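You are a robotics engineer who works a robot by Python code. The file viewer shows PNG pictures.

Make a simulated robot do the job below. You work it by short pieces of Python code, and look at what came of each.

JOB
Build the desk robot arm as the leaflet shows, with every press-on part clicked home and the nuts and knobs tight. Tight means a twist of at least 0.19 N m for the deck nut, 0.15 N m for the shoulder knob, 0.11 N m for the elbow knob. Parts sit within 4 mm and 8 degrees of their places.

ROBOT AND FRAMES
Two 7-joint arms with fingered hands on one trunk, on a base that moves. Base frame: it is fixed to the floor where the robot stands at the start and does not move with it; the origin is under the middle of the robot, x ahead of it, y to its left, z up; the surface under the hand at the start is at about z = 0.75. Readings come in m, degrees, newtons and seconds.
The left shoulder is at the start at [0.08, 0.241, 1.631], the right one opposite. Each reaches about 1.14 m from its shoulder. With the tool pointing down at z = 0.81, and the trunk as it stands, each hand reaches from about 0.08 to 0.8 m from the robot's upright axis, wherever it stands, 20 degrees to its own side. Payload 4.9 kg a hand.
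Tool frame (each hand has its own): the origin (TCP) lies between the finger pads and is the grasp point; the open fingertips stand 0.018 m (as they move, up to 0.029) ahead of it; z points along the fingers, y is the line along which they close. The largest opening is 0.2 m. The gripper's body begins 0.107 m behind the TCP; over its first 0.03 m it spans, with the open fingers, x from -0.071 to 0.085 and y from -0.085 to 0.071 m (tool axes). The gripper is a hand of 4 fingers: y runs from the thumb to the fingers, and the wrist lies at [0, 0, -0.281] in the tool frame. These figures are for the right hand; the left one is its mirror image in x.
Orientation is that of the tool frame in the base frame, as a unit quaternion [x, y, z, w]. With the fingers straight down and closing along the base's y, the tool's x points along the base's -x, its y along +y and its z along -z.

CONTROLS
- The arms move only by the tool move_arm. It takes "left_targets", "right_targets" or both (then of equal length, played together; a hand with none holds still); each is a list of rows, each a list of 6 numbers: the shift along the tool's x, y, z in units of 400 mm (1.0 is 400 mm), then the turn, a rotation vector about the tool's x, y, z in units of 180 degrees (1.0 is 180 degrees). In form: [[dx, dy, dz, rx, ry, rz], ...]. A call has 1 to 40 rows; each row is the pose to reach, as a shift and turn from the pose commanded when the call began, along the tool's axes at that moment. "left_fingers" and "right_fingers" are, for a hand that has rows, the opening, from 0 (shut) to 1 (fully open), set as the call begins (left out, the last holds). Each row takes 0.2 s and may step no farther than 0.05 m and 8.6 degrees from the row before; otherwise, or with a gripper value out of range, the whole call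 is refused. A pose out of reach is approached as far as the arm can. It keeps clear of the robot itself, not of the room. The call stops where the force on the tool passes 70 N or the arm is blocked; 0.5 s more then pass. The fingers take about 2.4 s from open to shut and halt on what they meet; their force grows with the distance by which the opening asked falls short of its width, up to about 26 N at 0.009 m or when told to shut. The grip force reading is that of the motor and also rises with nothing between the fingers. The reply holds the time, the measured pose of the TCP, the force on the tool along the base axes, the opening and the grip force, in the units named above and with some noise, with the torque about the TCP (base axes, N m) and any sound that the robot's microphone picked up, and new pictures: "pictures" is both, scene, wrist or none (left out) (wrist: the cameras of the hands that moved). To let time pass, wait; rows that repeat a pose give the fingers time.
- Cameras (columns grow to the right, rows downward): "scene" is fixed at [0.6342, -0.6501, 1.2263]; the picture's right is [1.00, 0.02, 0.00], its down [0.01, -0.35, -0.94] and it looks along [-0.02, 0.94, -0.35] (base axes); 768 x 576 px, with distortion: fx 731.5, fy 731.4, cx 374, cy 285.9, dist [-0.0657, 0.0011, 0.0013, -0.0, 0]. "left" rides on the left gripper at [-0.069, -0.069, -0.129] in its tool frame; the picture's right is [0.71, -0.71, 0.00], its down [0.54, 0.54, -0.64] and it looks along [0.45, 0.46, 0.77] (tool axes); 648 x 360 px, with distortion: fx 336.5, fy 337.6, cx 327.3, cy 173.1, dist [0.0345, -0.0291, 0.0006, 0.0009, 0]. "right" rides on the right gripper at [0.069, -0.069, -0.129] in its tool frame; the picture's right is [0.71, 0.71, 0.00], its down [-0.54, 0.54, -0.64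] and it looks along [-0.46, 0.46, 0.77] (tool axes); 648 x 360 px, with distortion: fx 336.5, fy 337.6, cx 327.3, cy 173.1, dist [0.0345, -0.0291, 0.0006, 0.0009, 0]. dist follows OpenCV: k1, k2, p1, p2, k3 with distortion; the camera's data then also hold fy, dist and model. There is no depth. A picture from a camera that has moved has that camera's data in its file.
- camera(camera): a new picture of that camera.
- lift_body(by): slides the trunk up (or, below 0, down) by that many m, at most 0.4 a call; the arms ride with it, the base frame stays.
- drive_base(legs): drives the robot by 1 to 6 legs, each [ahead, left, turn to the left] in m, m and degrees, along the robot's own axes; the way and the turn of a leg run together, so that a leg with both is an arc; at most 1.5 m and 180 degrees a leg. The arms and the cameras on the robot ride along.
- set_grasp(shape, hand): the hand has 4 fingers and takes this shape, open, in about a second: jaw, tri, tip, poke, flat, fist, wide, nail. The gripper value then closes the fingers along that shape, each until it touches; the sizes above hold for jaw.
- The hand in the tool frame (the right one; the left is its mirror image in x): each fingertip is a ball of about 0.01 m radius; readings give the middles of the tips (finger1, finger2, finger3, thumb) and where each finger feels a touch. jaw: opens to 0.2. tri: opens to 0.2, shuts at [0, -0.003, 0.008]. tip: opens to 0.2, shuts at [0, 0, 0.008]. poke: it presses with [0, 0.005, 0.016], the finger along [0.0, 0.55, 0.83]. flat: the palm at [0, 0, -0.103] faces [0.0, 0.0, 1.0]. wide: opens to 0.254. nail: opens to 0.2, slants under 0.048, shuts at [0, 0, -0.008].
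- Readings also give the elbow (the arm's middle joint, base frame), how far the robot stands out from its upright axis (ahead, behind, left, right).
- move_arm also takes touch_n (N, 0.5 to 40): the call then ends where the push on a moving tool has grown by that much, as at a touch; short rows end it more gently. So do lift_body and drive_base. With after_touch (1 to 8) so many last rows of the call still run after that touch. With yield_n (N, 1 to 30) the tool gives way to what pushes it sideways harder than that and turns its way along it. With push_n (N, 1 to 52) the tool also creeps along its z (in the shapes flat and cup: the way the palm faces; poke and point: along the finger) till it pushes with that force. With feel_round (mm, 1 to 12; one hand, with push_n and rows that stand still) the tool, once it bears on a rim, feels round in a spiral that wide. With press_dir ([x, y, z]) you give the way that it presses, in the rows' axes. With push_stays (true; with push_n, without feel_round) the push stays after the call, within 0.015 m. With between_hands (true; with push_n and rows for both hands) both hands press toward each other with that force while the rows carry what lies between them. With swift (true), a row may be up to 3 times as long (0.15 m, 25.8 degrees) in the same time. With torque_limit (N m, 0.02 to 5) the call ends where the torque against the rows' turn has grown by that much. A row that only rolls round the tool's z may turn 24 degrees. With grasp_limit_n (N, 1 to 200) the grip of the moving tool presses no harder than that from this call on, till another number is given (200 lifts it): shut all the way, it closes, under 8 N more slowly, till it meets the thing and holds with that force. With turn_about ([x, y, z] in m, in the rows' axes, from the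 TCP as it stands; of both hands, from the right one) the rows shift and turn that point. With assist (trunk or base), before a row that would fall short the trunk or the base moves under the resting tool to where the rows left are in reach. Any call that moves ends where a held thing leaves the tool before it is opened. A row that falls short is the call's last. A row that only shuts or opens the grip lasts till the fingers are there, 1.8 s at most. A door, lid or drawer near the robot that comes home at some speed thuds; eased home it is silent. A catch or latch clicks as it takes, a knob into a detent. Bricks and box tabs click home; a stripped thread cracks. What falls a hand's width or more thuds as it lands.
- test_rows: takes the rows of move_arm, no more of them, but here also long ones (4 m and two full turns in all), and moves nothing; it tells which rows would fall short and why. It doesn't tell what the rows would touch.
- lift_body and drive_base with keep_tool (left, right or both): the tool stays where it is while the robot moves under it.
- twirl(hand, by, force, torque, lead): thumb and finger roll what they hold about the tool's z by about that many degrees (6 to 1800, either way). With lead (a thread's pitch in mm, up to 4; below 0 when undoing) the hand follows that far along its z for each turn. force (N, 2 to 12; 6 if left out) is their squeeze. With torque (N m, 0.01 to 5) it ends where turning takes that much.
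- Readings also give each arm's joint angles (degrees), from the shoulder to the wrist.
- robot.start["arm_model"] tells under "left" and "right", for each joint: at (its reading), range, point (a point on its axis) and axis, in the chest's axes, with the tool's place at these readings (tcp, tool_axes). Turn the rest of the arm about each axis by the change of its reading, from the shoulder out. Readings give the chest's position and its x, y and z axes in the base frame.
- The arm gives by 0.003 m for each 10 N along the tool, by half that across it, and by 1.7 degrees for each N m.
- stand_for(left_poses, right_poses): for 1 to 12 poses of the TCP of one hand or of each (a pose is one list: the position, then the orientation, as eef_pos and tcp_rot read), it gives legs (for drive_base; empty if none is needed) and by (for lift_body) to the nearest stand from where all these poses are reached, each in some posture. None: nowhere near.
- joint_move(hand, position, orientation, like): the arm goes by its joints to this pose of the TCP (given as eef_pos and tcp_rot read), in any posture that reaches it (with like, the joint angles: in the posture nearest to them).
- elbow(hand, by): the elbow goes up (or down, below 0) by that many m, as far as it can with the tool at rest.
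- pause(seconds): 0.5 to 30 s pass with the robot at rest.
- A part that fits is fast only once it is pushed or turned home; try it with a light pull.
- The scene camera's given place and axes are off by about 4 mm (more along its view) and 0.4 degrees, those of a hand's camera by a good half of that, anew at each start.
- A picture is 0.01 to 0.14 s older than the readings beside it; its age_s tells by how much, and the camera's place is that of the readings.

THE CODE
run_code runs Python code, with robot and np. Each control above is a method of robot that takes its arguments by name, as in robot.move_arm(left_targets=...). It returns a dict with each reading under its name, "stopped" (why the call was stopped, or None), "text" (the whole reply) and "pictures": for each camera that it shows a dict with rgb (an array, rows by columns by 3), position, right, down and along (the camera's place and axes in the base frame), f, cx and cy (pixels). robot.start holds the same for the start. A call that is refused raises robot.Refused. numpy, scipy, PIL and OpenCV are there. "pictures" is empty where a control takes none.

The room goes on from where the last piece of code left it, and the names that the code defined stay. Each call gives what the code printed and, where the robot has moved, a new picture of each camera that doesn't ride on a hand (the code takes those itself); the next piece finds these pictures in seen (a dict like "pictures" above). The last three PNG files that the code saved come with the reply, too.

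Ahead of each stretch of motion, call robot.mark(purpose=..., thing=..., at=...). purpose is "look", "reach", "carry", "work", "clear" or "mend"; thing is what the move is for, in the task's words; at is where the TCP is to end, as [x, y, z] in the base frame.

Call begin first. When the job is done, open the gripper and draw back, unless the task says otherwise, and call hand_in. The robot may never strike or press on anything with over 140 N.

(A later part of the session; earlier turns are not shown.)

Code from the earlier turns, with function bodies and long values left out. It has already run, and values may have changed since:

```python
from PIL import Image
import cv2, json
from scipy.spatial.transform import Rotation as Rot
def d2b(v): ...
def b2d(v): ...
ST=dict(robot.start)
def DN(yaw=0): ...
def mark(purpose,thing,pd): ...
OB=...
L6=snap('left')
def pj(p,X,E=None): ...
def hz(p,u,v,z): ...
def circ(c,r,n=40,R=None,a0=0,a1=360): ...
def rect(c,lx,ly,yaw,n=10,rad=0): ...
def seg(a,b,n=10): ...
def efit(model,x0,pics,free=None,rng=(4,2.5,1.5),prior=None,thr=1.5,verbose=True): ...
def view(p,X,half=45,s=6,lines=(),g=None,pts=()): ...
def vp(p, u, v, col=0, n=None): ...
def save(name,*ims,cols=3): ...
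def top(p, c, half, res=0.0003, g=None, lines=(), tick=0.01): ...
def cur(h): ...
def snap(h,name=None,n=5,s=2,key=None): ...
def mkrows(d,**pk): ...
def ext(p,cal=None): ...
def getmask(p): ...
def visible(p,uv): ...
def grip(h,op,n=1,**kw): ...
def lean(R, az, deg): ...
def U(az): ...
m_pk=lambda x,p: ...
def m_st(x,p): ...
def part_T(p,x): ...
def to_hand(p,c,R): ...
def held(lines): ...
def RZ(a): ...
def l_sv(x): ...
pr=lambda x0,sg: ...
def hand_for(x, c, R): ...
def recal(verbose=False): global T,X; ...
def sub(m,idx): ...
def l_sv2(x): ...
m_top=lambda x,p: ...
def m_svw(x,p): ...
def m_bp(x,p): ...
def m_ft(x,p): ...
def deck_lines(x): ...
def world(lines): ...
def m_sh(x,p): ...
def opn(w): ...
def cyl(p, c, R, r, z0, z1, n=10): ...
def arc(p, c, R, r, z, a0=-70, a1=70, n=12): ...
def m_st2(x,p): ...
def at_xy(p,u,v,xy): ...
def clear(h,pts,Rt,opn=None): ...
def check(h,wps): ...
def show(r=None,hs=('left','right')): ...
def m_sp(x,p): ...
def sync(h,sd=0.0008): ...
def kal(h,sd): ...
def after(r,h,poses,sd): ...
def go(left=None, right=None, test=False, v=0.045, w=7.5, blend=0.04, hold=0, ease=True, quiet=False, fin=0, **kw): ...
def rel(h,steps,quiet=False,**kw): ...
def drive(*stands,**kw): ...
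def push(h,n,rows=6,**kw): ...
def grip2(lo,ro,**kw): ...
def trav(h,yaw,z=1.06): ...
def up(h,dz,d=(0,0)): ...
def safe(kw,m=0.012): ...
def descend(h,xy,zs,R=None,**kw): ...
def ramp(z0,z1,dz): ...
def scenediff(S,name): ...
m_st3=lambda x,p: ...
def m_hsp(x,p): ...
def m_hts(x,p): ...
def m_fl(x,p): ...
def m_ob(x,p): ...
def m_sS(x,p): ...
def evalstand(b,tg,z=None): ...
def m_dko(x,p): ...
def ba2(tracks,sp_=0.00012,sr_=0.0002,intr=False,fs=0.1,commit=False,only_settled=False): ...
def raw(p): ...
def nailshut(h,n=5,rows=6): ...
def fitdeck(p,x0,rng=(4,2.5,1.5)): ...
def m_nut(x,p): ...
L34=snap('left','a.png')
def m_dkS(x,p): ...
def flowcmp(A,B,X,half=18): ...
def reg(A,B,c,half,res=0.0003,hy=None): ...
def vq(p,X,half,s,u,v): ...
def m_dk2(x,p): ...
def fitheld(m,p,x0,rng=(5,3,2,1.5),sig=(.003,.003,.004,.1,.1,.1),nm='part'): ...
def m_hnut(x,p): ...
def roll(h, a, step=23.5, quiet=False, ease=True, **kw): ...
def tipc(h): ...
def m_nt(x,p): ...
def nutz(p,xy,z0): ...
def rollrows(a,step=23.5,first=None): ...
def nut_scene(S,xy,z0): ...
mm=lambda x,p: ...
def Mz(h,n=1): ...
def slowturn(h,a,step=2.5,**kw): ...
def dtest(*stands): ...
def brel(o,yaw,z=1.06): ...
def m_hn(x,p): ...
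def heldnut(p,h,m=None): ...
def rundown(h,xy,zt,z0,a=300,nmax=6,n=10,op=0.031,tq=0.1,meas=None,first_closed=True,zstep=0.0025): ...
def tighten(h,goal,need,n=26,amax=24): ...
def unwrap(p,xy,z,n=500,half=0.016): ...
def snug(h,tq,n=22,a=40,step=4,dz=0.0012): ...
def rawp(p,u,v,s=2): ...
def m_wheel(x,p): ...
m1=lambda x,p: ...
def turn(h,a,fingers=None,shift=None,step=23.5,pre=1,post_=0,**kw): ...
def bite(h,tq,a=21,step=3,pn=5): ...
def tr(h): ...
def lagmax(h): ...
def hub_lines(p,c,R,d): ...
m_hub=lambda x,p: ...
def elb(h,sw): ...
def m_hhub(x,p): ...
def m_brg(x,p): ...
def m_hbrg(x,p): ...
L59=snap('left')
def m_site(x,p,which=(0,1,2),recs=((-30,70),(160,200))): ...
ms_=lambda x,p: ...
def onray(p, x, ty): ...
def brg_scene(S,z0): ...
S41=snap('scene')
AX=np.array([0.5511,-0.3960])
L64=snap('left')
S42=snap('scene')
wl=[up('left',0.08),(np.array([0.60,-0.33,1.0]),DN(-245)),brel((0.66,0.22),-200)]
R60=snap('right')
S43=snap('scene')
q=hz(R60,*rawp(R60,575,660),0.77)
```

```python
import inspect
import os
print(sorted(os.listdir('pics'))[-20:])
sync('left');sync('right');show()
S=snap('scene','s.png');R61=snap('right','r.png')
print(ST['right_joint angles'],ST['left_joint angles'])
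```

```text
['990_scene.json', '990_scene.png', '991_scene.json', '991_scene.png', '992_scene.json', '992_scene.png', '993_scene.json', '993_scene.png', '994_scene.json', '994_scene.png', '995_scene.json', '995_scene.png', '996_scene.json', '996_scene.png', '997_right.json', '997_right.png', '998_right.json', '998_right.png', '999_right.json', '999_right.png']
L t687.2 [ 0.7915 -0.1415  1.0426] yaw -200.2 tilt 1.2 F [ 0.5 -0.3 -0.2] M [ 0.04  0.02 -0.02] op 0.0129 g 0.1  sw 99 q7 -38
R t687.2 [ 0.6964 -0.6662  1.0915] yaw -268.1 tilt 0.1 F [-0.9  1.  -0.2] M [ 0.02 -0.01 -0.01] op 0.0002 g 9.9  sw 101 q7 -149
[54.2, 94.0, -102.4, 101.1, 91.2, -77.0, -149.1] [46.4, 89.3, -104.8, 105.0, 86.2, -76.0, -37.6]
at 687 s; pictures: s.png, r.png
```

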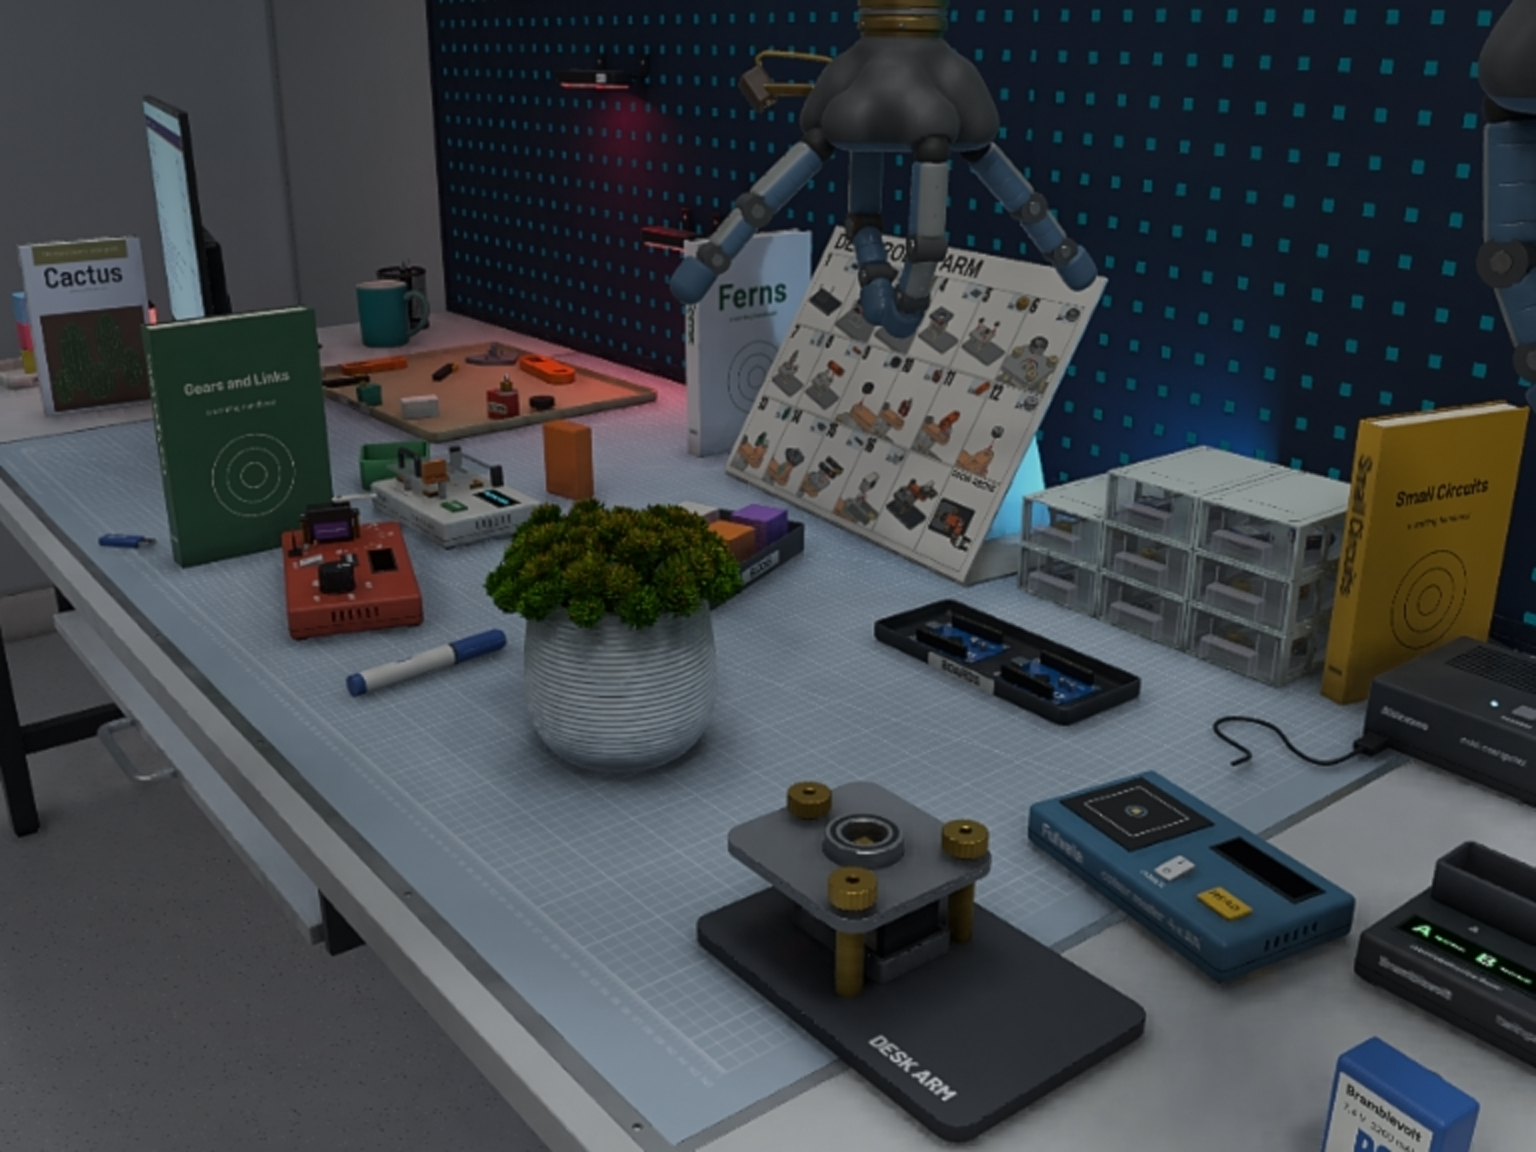

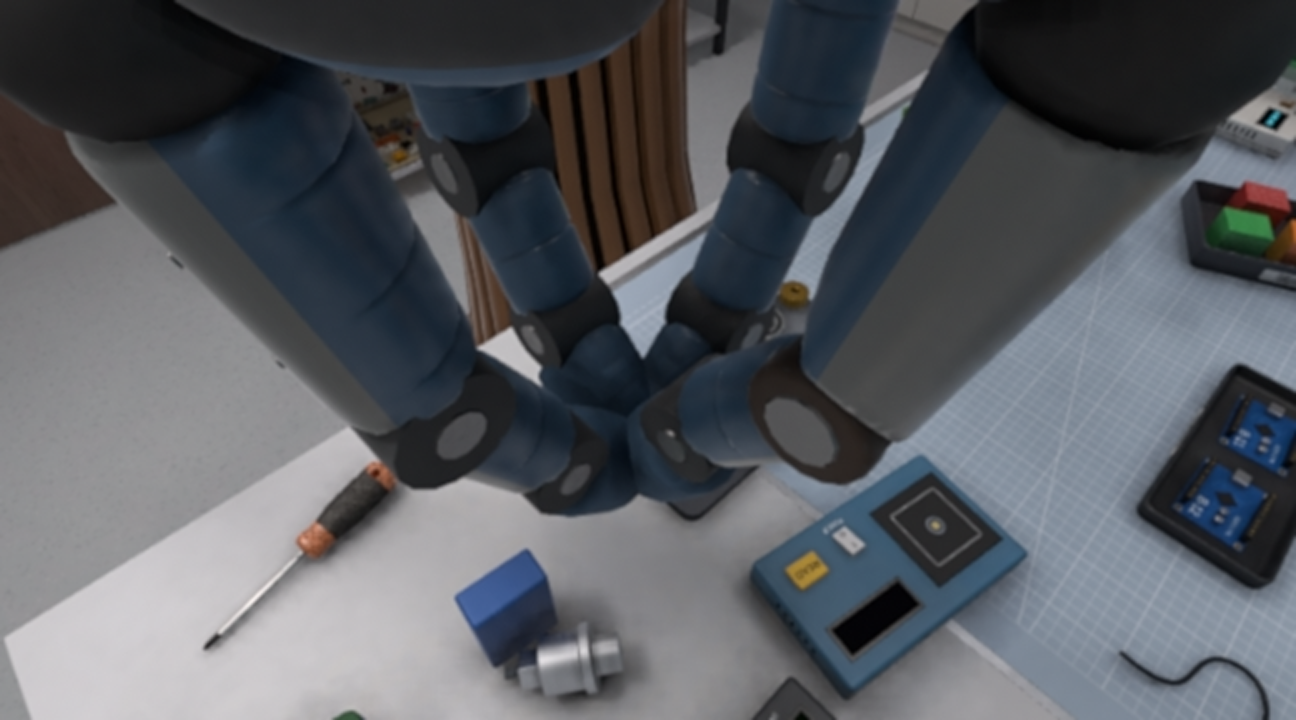

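```python
R61=snap('right',n=10)
a=view(R61,(0.63,-0.675,0.775),half=60,s=8)
b=top(R61,(0.64,-0.66,0.7505),0.14,res=0.0003)
save('a.png',a,b)
print(ext(R61)[1]); print(OB)
```

```text
[ 0.7678 -0.7312  1.2214]
{'monitor': ((0.6, 0.885, 0.96), (0.03, 0.285, 0.208), -12), 'green': ((0.525, 0.485, 0.865), (0.095, 0.045, 0.118), 0), 'cactus': ((0.57, 1.2, 0.86), (0.1, 0.06, 0.12), 0), 'wall': ((1.343, 0.5, 1.2), (0.1, 2, 0.6), 0), 'bar1': ((1.215, 0.72, 0.975), (0.04, 0.055, 0.017), 0), 'bar2': ((1.215, 0.92, 1.165), (0.04, 0.085, 0.025), 0), 'ferns': ((1.13, 0.49, 0.875), (0.11, 0.05, 0.128), 0), 'leaflet': ((1.13, 0.19, 0.885), (0.1, 0.24, 0.14), -7), 'plant': ((0.6, -0.08, 0.84), (0.085, 0.085, 0.09), 0), 'mug': ((1.04, 1.285, 0.8), (0.06, 0.045, 0.055), 0), 'lamp': ((0.66, 1.24, 0.8), (0.03, 0.03, 0.07), 0), 'orange': ((0.86, 0.42, 0.79), (0.03, 0.03, 0.045), 0), 'pens': ((1.13, 1.42, 0.8), (0.045, 0.045, 0.07), 0), 'yellow': ((1.13, -0.37, 0.86), (0.1, 0.035, 0.115), 0), 'drawers': ((1.14, -0.16, 0.81), (0.11, 0.17, 0.065), 0)}
at 687 s; pictures: a.png
```

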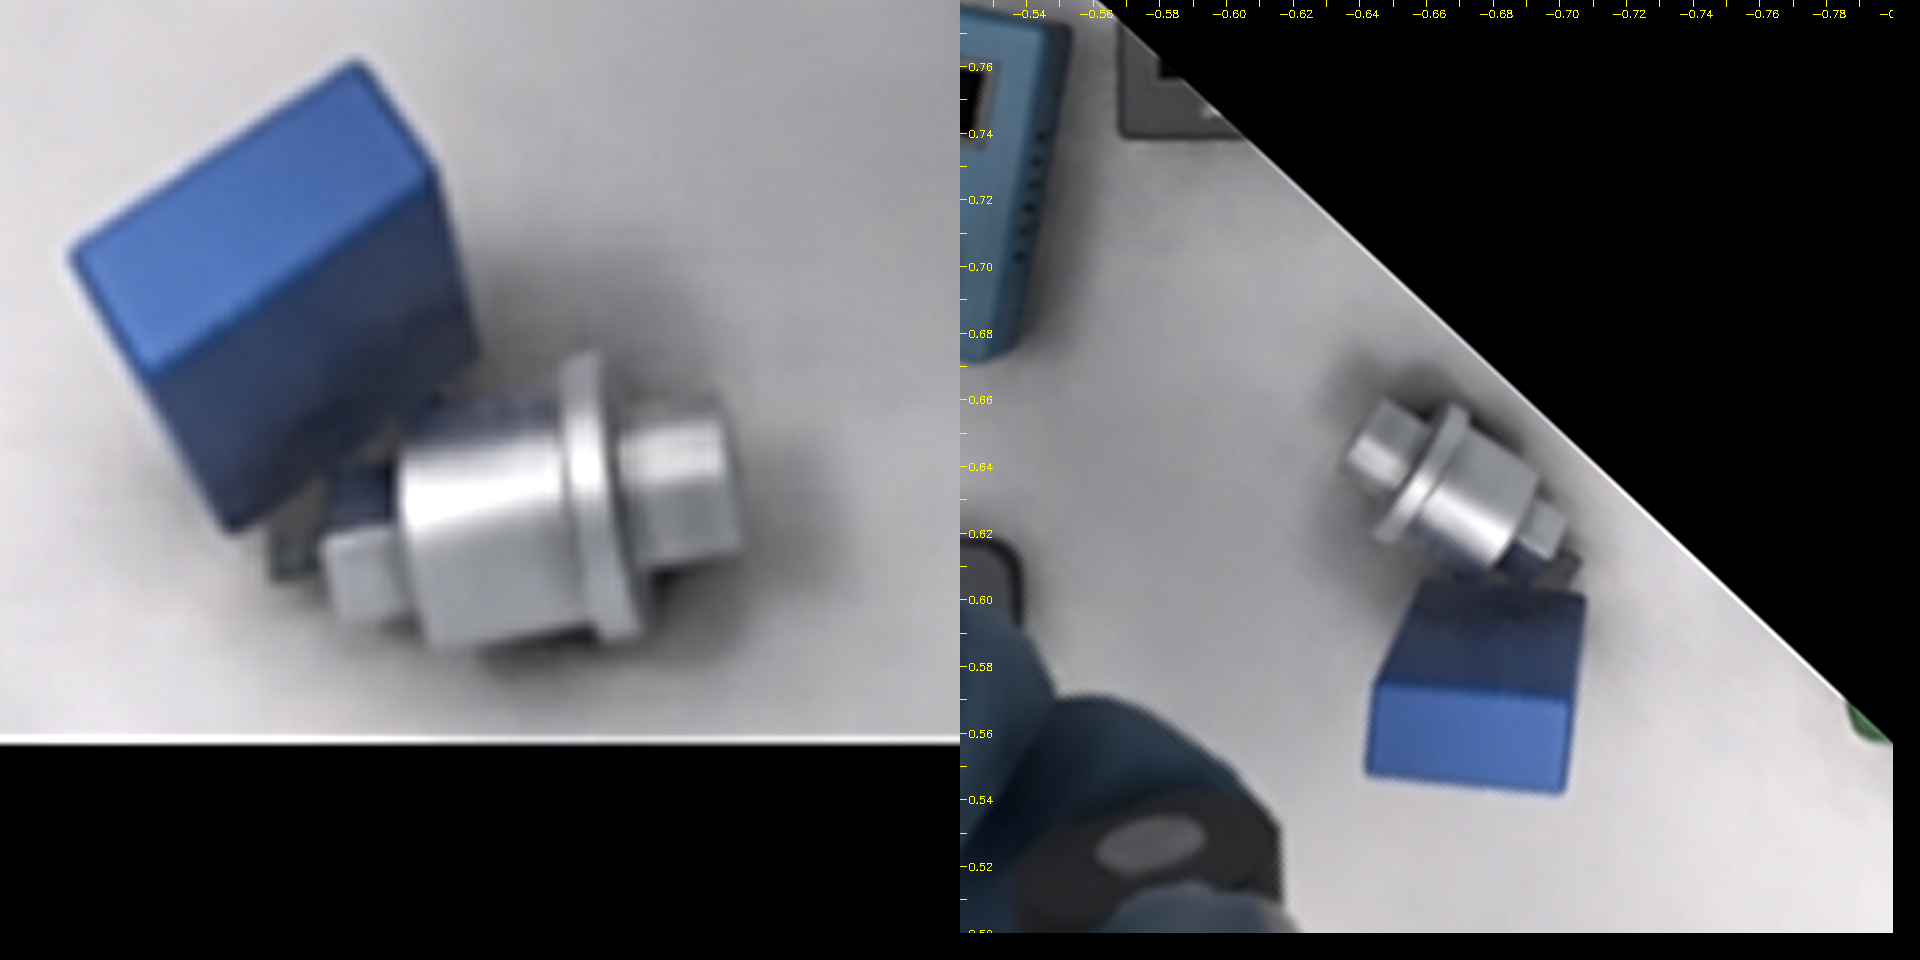

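```python
print(ST['left_fingertips'],ST['right_fingertips'])
def lyR(az,tilt,roll=0):
    # hub z axis toward azimuth az, dipping by tilt
    return RZ(az)*Rot.from_euler('y',90+tilt,degrees=True)*RZ(roll)
def m_lie(x,p):
    R=lyR(x[2],x[3]);c=np.array([x[0],x[1],0.7505+0.021*np.cos(np.radians(x[3]))+0.022*np.sin(np.radians(x[3]))])
    return cyl(p,c,R,0.018,0.027,0.046,6)+cyl(p,c,R,0.0115,0.002,0.012,4)+[arc(p,c,R,0.018,0.049,-50,50,8),arc(p,c,R,0.021,0.0168,-70,70,10),arc(p,c,R,0.0115,0,-60,60,8)]
x0=np.array([0.655,-0.644,-125,6.3])
xl=efit(m_lie,x0,[R61],free=[0,1,2],rng=(3,2,1.5))
a=view(R61,(0.63,-0.675,0.775),half=50,s=9,lines=m_lie(xl,R61));
for uv in [(228,532),(478,360),(70,255),(355,60),(437,172),(153,378)]:
    pass
view(R61,(0.63,-0.675,0.775),half=60,s=8)
B0=[hz(R61,*vp(R61,*uv),0.7505) for uv in [(228,535),(480,362)]];print(B0)
print([at_xy(R61,*vp(R61,*uv),b[:2]) for uv,b in zip([(153,378),(437,172)],B0)])
print([hz(R61,*vp(R61,*uv),0.823).round(4) for uv in [(68,255),(357,57),(437,172),(153,378)]])
save('a.png',a)
```

```text
[[-0.1459, 0.0005, -0.0131], [-0.0002, 0.0169, 0.0082], [0.1462, -0.0002, -0.0134], [0.0002, -0.016, 0.0082]] [[0.0101, 0.0, 0.0092], [-0.0009, 0.0062, 0.0069], [-0.0096, 0.0013, 0.0085], [0.0007, -0.0068, 0.0082]]
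fit [   0.6555   -0.6446 -124.0042    6.3   ] n 41/46 med 0.27 px
[array([ 0.6007, -0.7079,  0.7505]), array([ 0.607 , -0.6597,  0.7505])]
[array([ 0.6009, -0.7069,  0.8226]), array([ 0.6074, -0.6589,  0.8297])]
[array([ 0.577 , -0.7059,  0.823 ]), array([ 0.5811, -0.6553,  0.823 ]), array([ 0.6047, -0.6577,  0.823 ]), array([ 0.601 , -0.7069,  0.823 ])]
at 687 s; pictures: a.png
```

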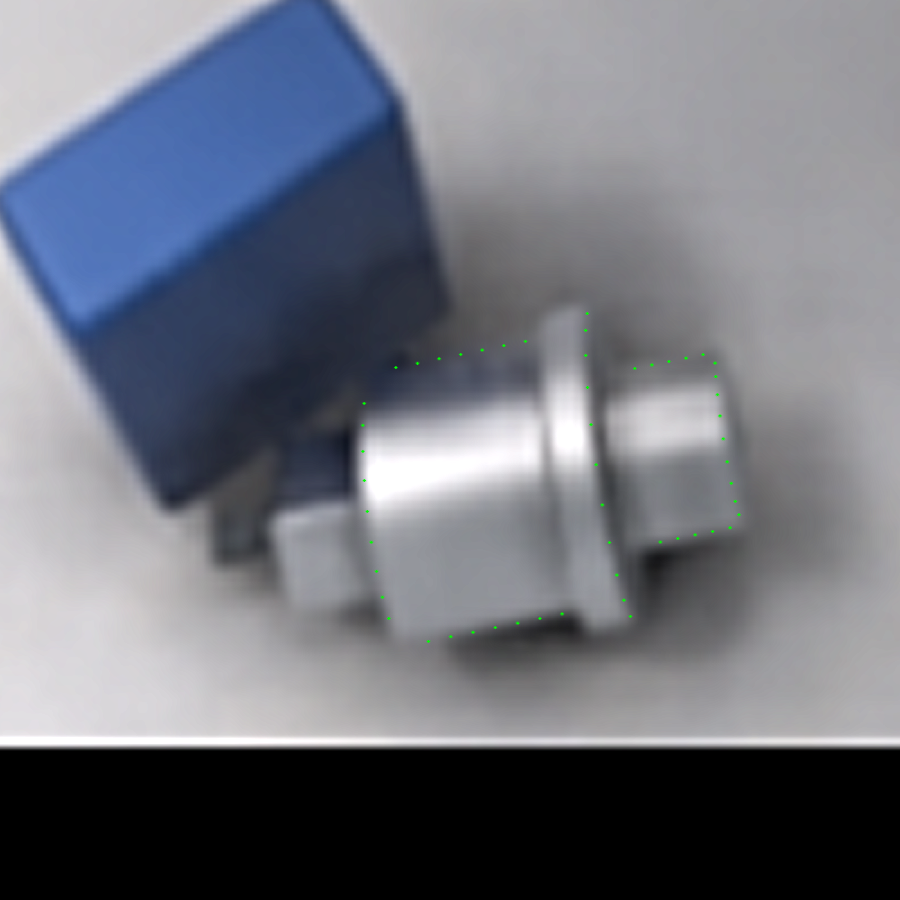

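```python
cands=[]
for k,v in list(globals().items()):
    if isinstance(v,dict) and 'rgb' in v and v.get('cam') in('right','left'):
        try:
            u=pj(v,np.array([[0.58,-0.81,0.77]]))[0]
            if 5<u[0]<643 and 5<u[1]<355: cands.append((k,u.round(),ext(v)[1].round(2)))
        except Exception as e: pass
for c in cands: print(c)
print(len(cands))
```

```text
('L6', array([ 34., 153.]), array([0.64, 0.02, 1.41]))
('L34', array([104., 310.]), array([ 0.48, -0.36,  0.97]))
('L35', array([104., 310.]), array([ 0.48, -0.36,  0.97]))
('L36', array([ 95., 331.]), array([ 0.48, -0.36,  0.95]))
('L37', array([ 95., 332.]), array([ 0.48, -0.36,  0.95]))
('R28', array([382., 351.]), array([ 0.61, -0.34,  0.96]))
('L54', array([ 93., 346.]), array([ 0.48, -0.28,  0.96]))
('L59', array([600., 299.]), array([ 0.62, -0.33,  0.98]))
('L60', array([603., 314.]), array([ 0.62, -0.33,  0.97]))
('L61', array([607., 319.]), array([ 0.62, -0.33,  0.96]))
('L62', array([606., 319.]), array([ 0.62, -0.33,  0.96]))
('L63', array([606., 319.]), array([ 0.62, -0.33,  0.96]))
('L64', array([597., 312.]), array([ 0.62, -0.33,  0.97]))
13
at 687 s; pictures: none, as the robot has not moved
```

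```python
save('a.png',*[view(p,(0.60,-0.76,0.78),half=70,s=4.5,pts=[(0.595,-0.778,0.823),(0.565,-0.787,0.7505),(0.605,-0.6577,0.823)]) for p in (L6,L34,L59)],view(R61,(0.72,-0.5,0.78),half=70,s=4.5),top(R61,(0.73,-0.50,0.78),0.09),top(S,(0.73,-0.50,0.78),0.09))
```

```text
at 687 s; pictures: a.png
```

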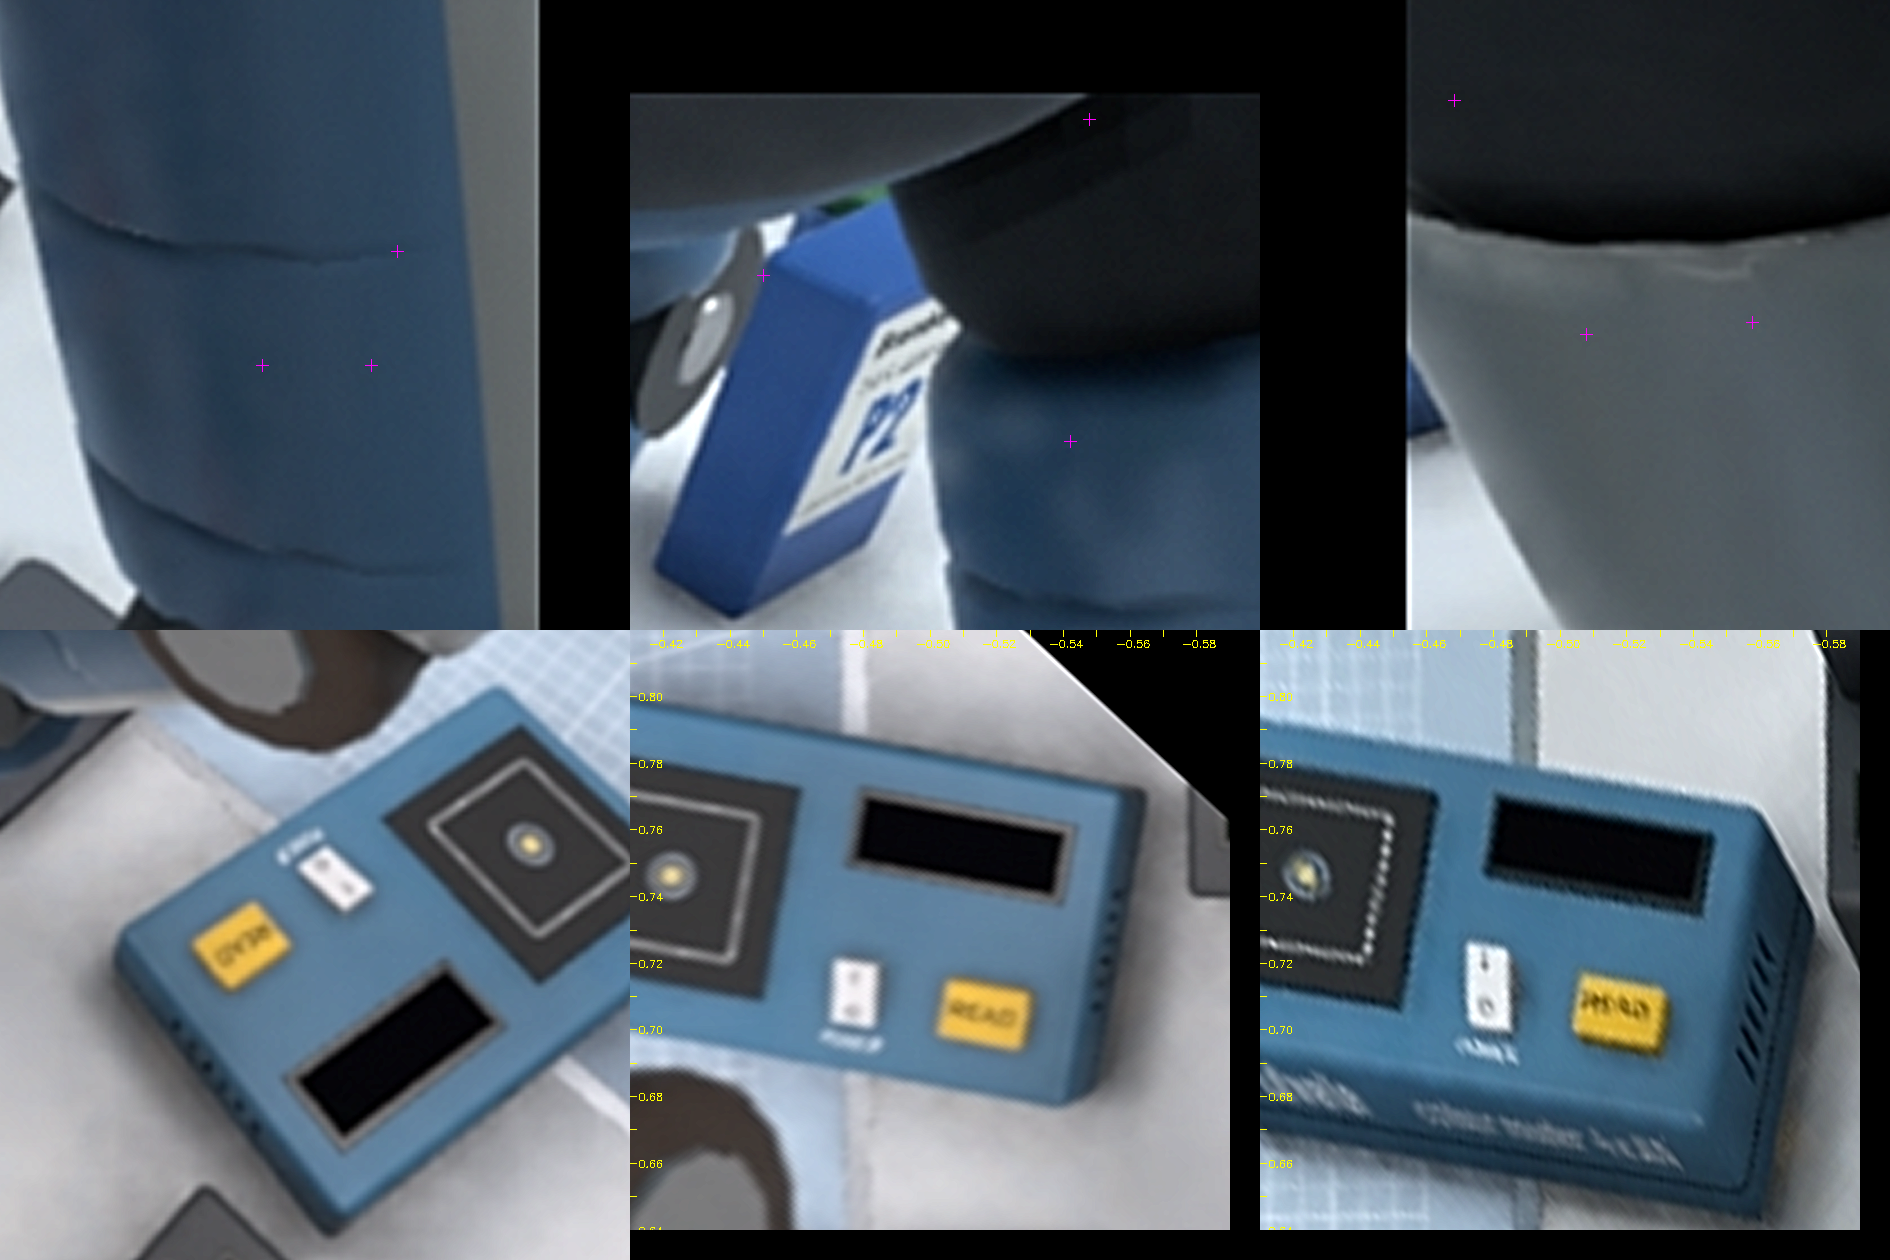

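```python
S=snap('scene',n=10)
a=view(S,(0.77,-0.59,0.775),half=80,s=6);save('a.png',a,view(R61,(0.56,-0.79,0.76),half=30,s=8),view(R61,(0.745,-0.58,0.77),half=30,s=8))
view(S,(0.77,-0.59,0.775),half=80,s=6)
print(S['A'])
# older scene pictures / hand pictures that see the region
import json,glob
out=[]
for f in glob.glob('pics/*_right.json')+glob.glob('pics/*_left.json'):
    j=json.load(open(f))
    if 'position' not in j: continue
    o=np.array(j['position']);X=d2b(np.array([0.585,-0.80,0.81]))-o
    z=X@np.array(j['along'])
    if z<0.05: continue
    u=X@np.array(j['right'])/z*336+327;v=X@np.array(j['down'])/z*337+173
    if 0<u<648 and 0<v<360: out.append((int(os.path.basename(f).split('_')[0]),f,round(u),round(v),b2d(o).round(2)))
out.sort();print(len(out))
last=None
for o in out:
    if last is None or abs(o[2]-last[2])+abs(o[3]-last[3])>25: print(o)
    last=o
```

```text
[[    6.         0.     -3742.2152]
 [    0.         6.     -2300.4167]]
115
(142, 'pics/142_left.json', 29, 161, array([0.64, 0.02, 1.41]))
(933, 'pics/933_left.json', 96, 339, array([ 0.48, -0.36,  0.98]))
(1147, 'pics/1147_right.json', 583, 341, array([ 0.66, -0.36,  0.96]))
(2265, 'pics/2265_left.json', 462, 313, array([ 0.86, -0.06,  1.19]))
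(2272, 'pics/2272_left.json', 618, 324, array([ 0.62, -0.33,  0.98]))
(2393, 'pics/2393_left.json', 98, 290, array([ 0.75, -0.05,  1.17]))
at 687 s; pictures: none, as the robot has not moved
```

```python
ims=[]
for f in ['2265_left','2393_left','1147_right','933_left']:
    im=np.array(Image.open('pics/%s.png'%f).convert('RGB'))[::-1,::-1];ims.append(cv2.resize(im,None,fx=1.5,fy=1.5,interpolation=cv2.INTER_CUBIC))
save('b.png',*ims,cols=2)
save('a.png',a,view(R61,(0.56,-0.79,0.76),half=30,s=8),cols=2)
```

```text
at 687 s; pictures: b.png, a.png
```

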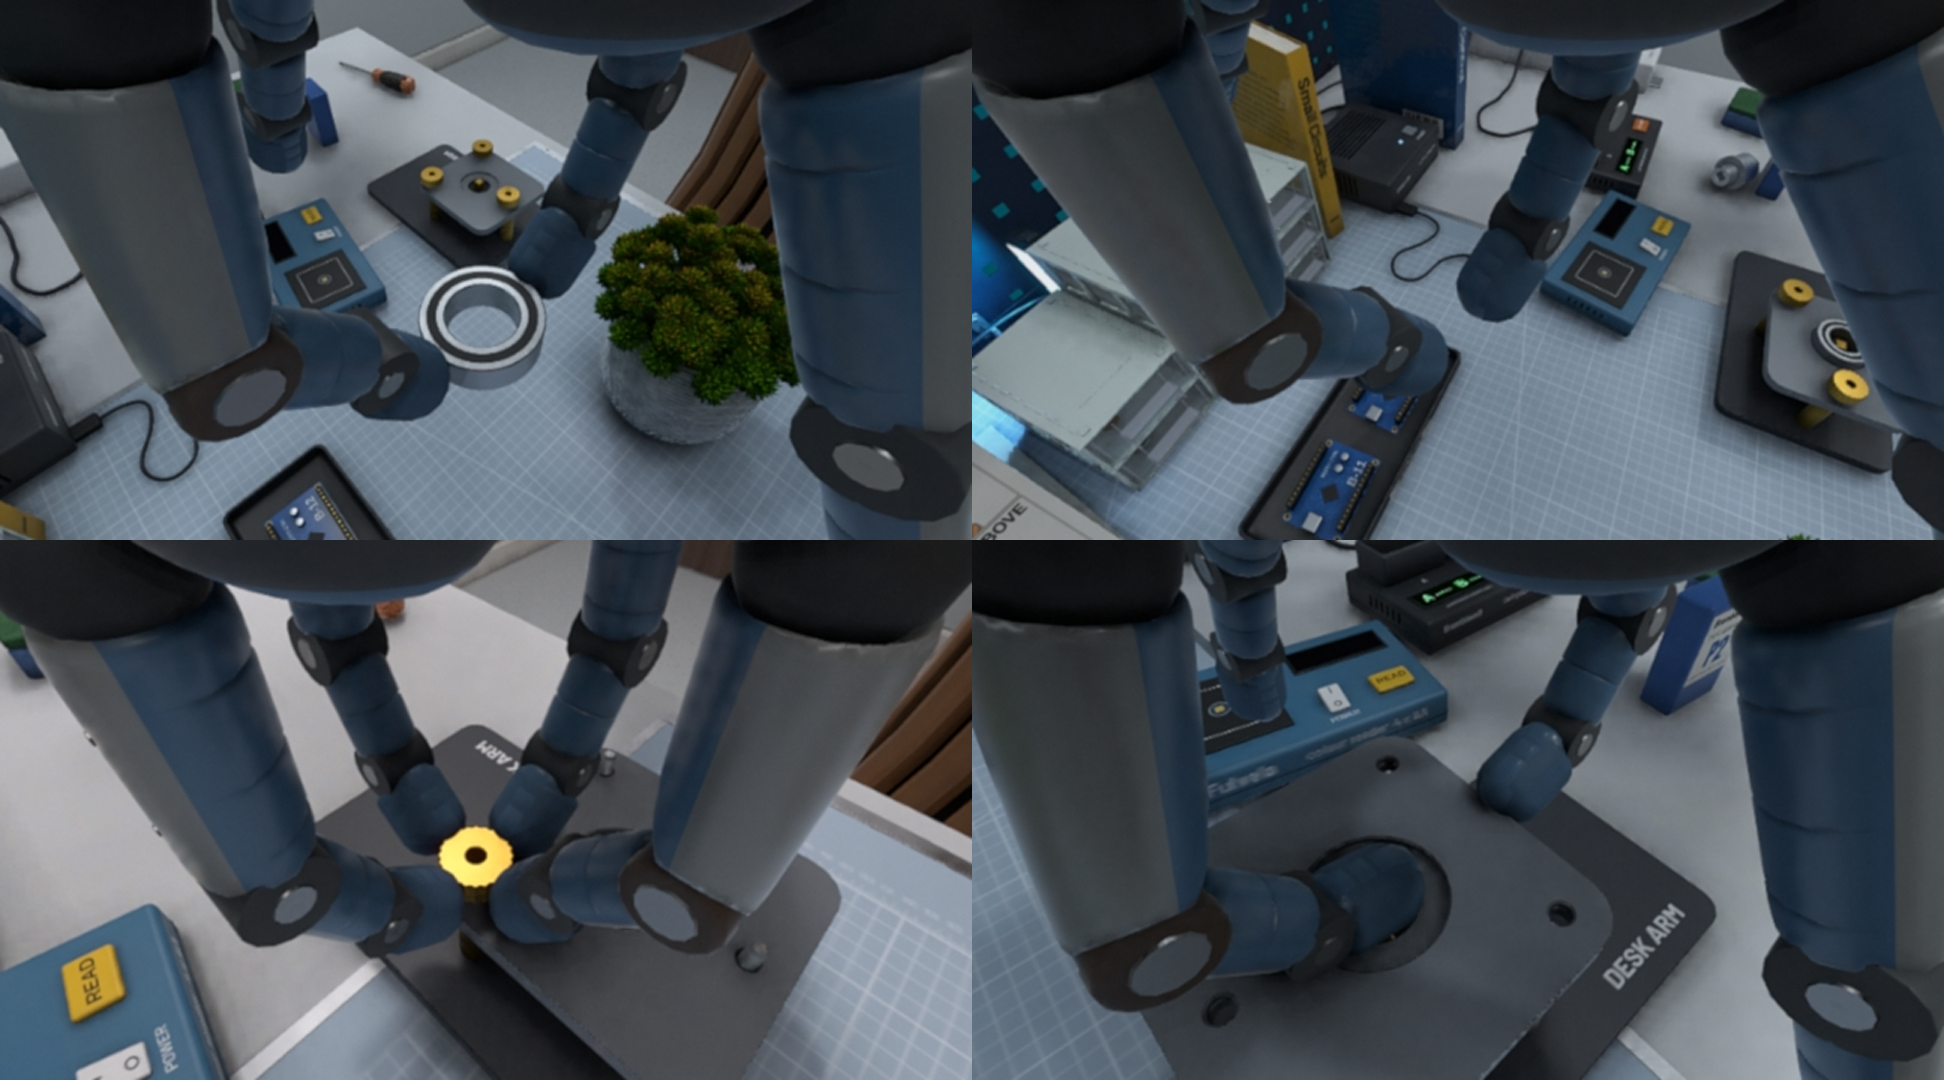

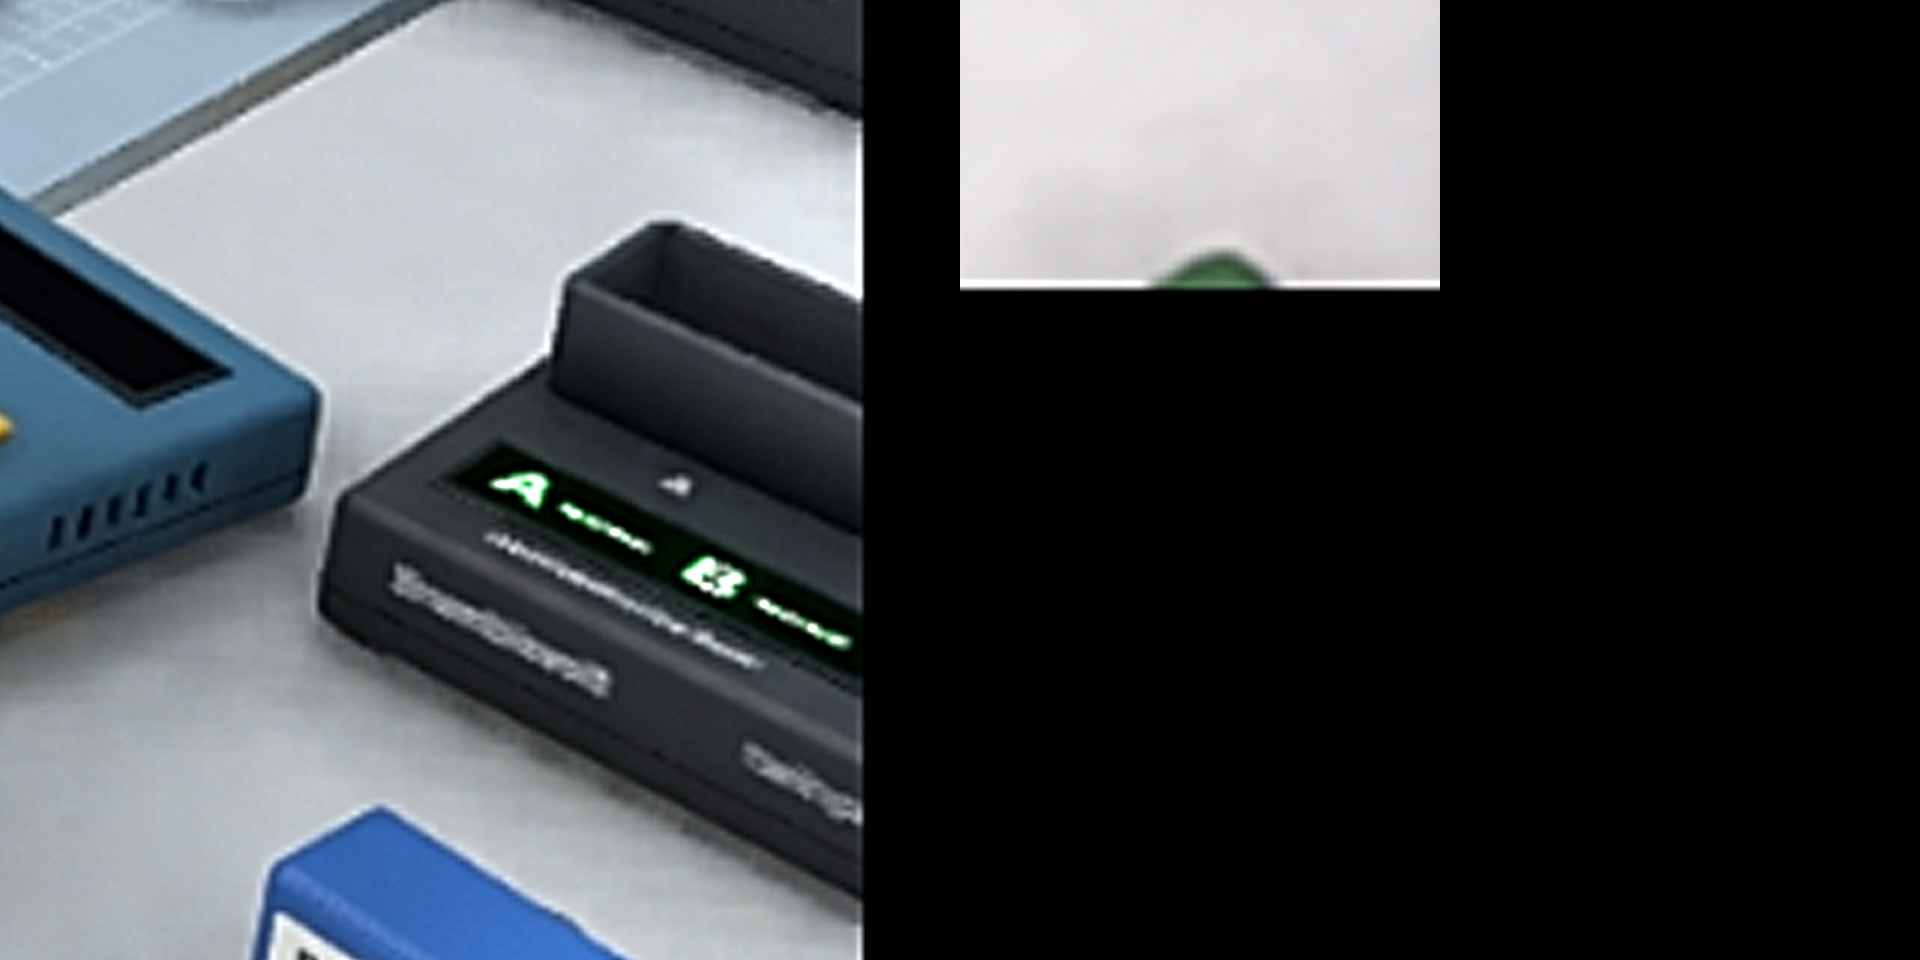

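```python
L70=snap('left',n=10)
b=view(L70,(0.66,-0.72,0.77),half=60,s=8);
view(S,(0.77,-0.59,0.775),half=80,s=6)
c0=hz(S,*vp(S,322,612),0.7525);print('charger corner',c0,at_xy(S,*vp(S,338,498),c0[:2]))
zt=at_xy(S,*vp(S,338,498),c0[:2])[2]
w0=hz(S,*vp(S,550,385),zt);print('wall',w0,at_xy(S,*vp(S,568,275),w0[:2]))
r0=hz(S,*vp(S,305,495),0.7525);print('reader',r0,at_xy(S,*vp(S,320,392),r0[:2]))
view(R61,(0.56,-0.79,0.76),half=30,s=8)
print([hz(R61,*vp(R61,1222-960,252),z).round(4) for z in (0.79,0.80)])
save('a.png',b,top(L70,(0.62,-0.78,0.798),0.12))
```

```text
charger corner [ 0.7433 -0.5788  0.7525] [ 0.7429 -0.578   0.7764]
wall [ 0.8066 -0.5827  0.7764] [ 0.8063 -0.5821  0.7996]
reader [ 0.7735 -0.5564  0.7525] [ 0.7732 -0.5559  0.7748]
[array([ 0.5772, -0.7846,  0.79  ]), array([ 0.5816, -0.7834,  0.8   ])]
at 687 s; pictures: a.png
```

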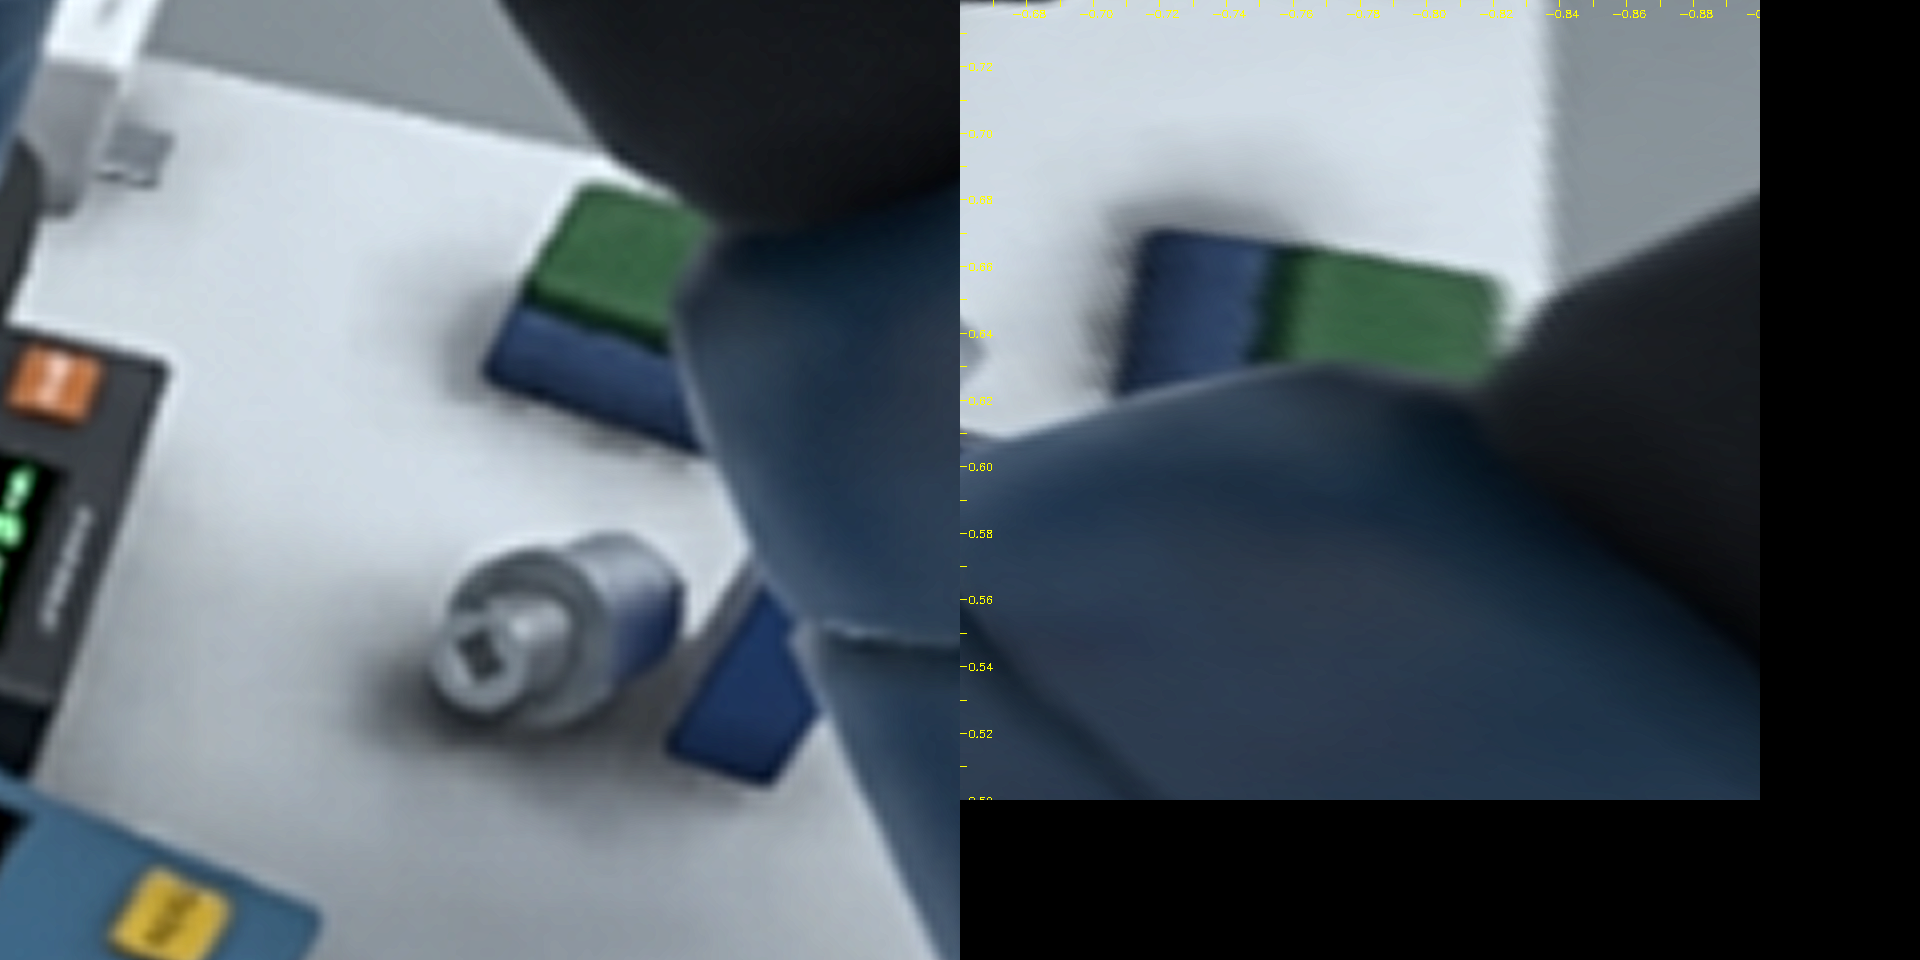

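```python
def lie_T(x):
    R=lyR(x[2],x[3],x[4] if len(x)>4 else 0);return np.array([x[0],x[1],0.7505+0.021*np.cos(np.radians(x[3]))+0.022*np.sin(np.radians(x[3]))]),R
def sq_lines(x,p):
    c,R=lie_T(x);o=R.inv().apply(ext(p)[1]-c);L=[]
    for k in range(4):
        e=RZ(45+90*k).apply([0.0155/2**.5,0,0])
        if any((o-e)[:2]@RZ(90*k+d).apply([1,0,0])[:2]>0 for d in(0,90)): L.append(c+R.apply(seg(e+[0,0,0.051],e+[0,0,0.063],5)))
    return L
ims=[]
for ro in(-20,20,35):
    x=np.r_[xl,ro];ims.append(view(R61,(0.623,-0.69,0.768),half=20,s=15,lines=sq_lines(x,R61)))
xr=efit(sq_lines,np.r_[xl,30],[R61],free=[4],rng=(2,1.5))
c,R=lie_T(xr)
ims.append(view(R61,(0.623,-0.69,0.768),half=20,s=15,lines=sq_lines(xr,R61)))
ims.append(view(L70,c,half=20,s=15,lines=[c+R.apply(l) for l in rect((0,0,0),0.009,0.009,0,4)]+[c+R.apply(circ((0,0,0),0.0115,20))]))
save('a.png',*ims)
print(R.apply([1,0,0]),R.apply([0,1,0]))
```

```text
fit [   0.6555   -0.6446 -124.0042    6.3      38.9389] n 13/15 med 0.26 px
[ 0.5688 -0.2807 -0.7731] [ 0.6062 -0.4922  0.6247]
at 687 s; pictures: a.png
```

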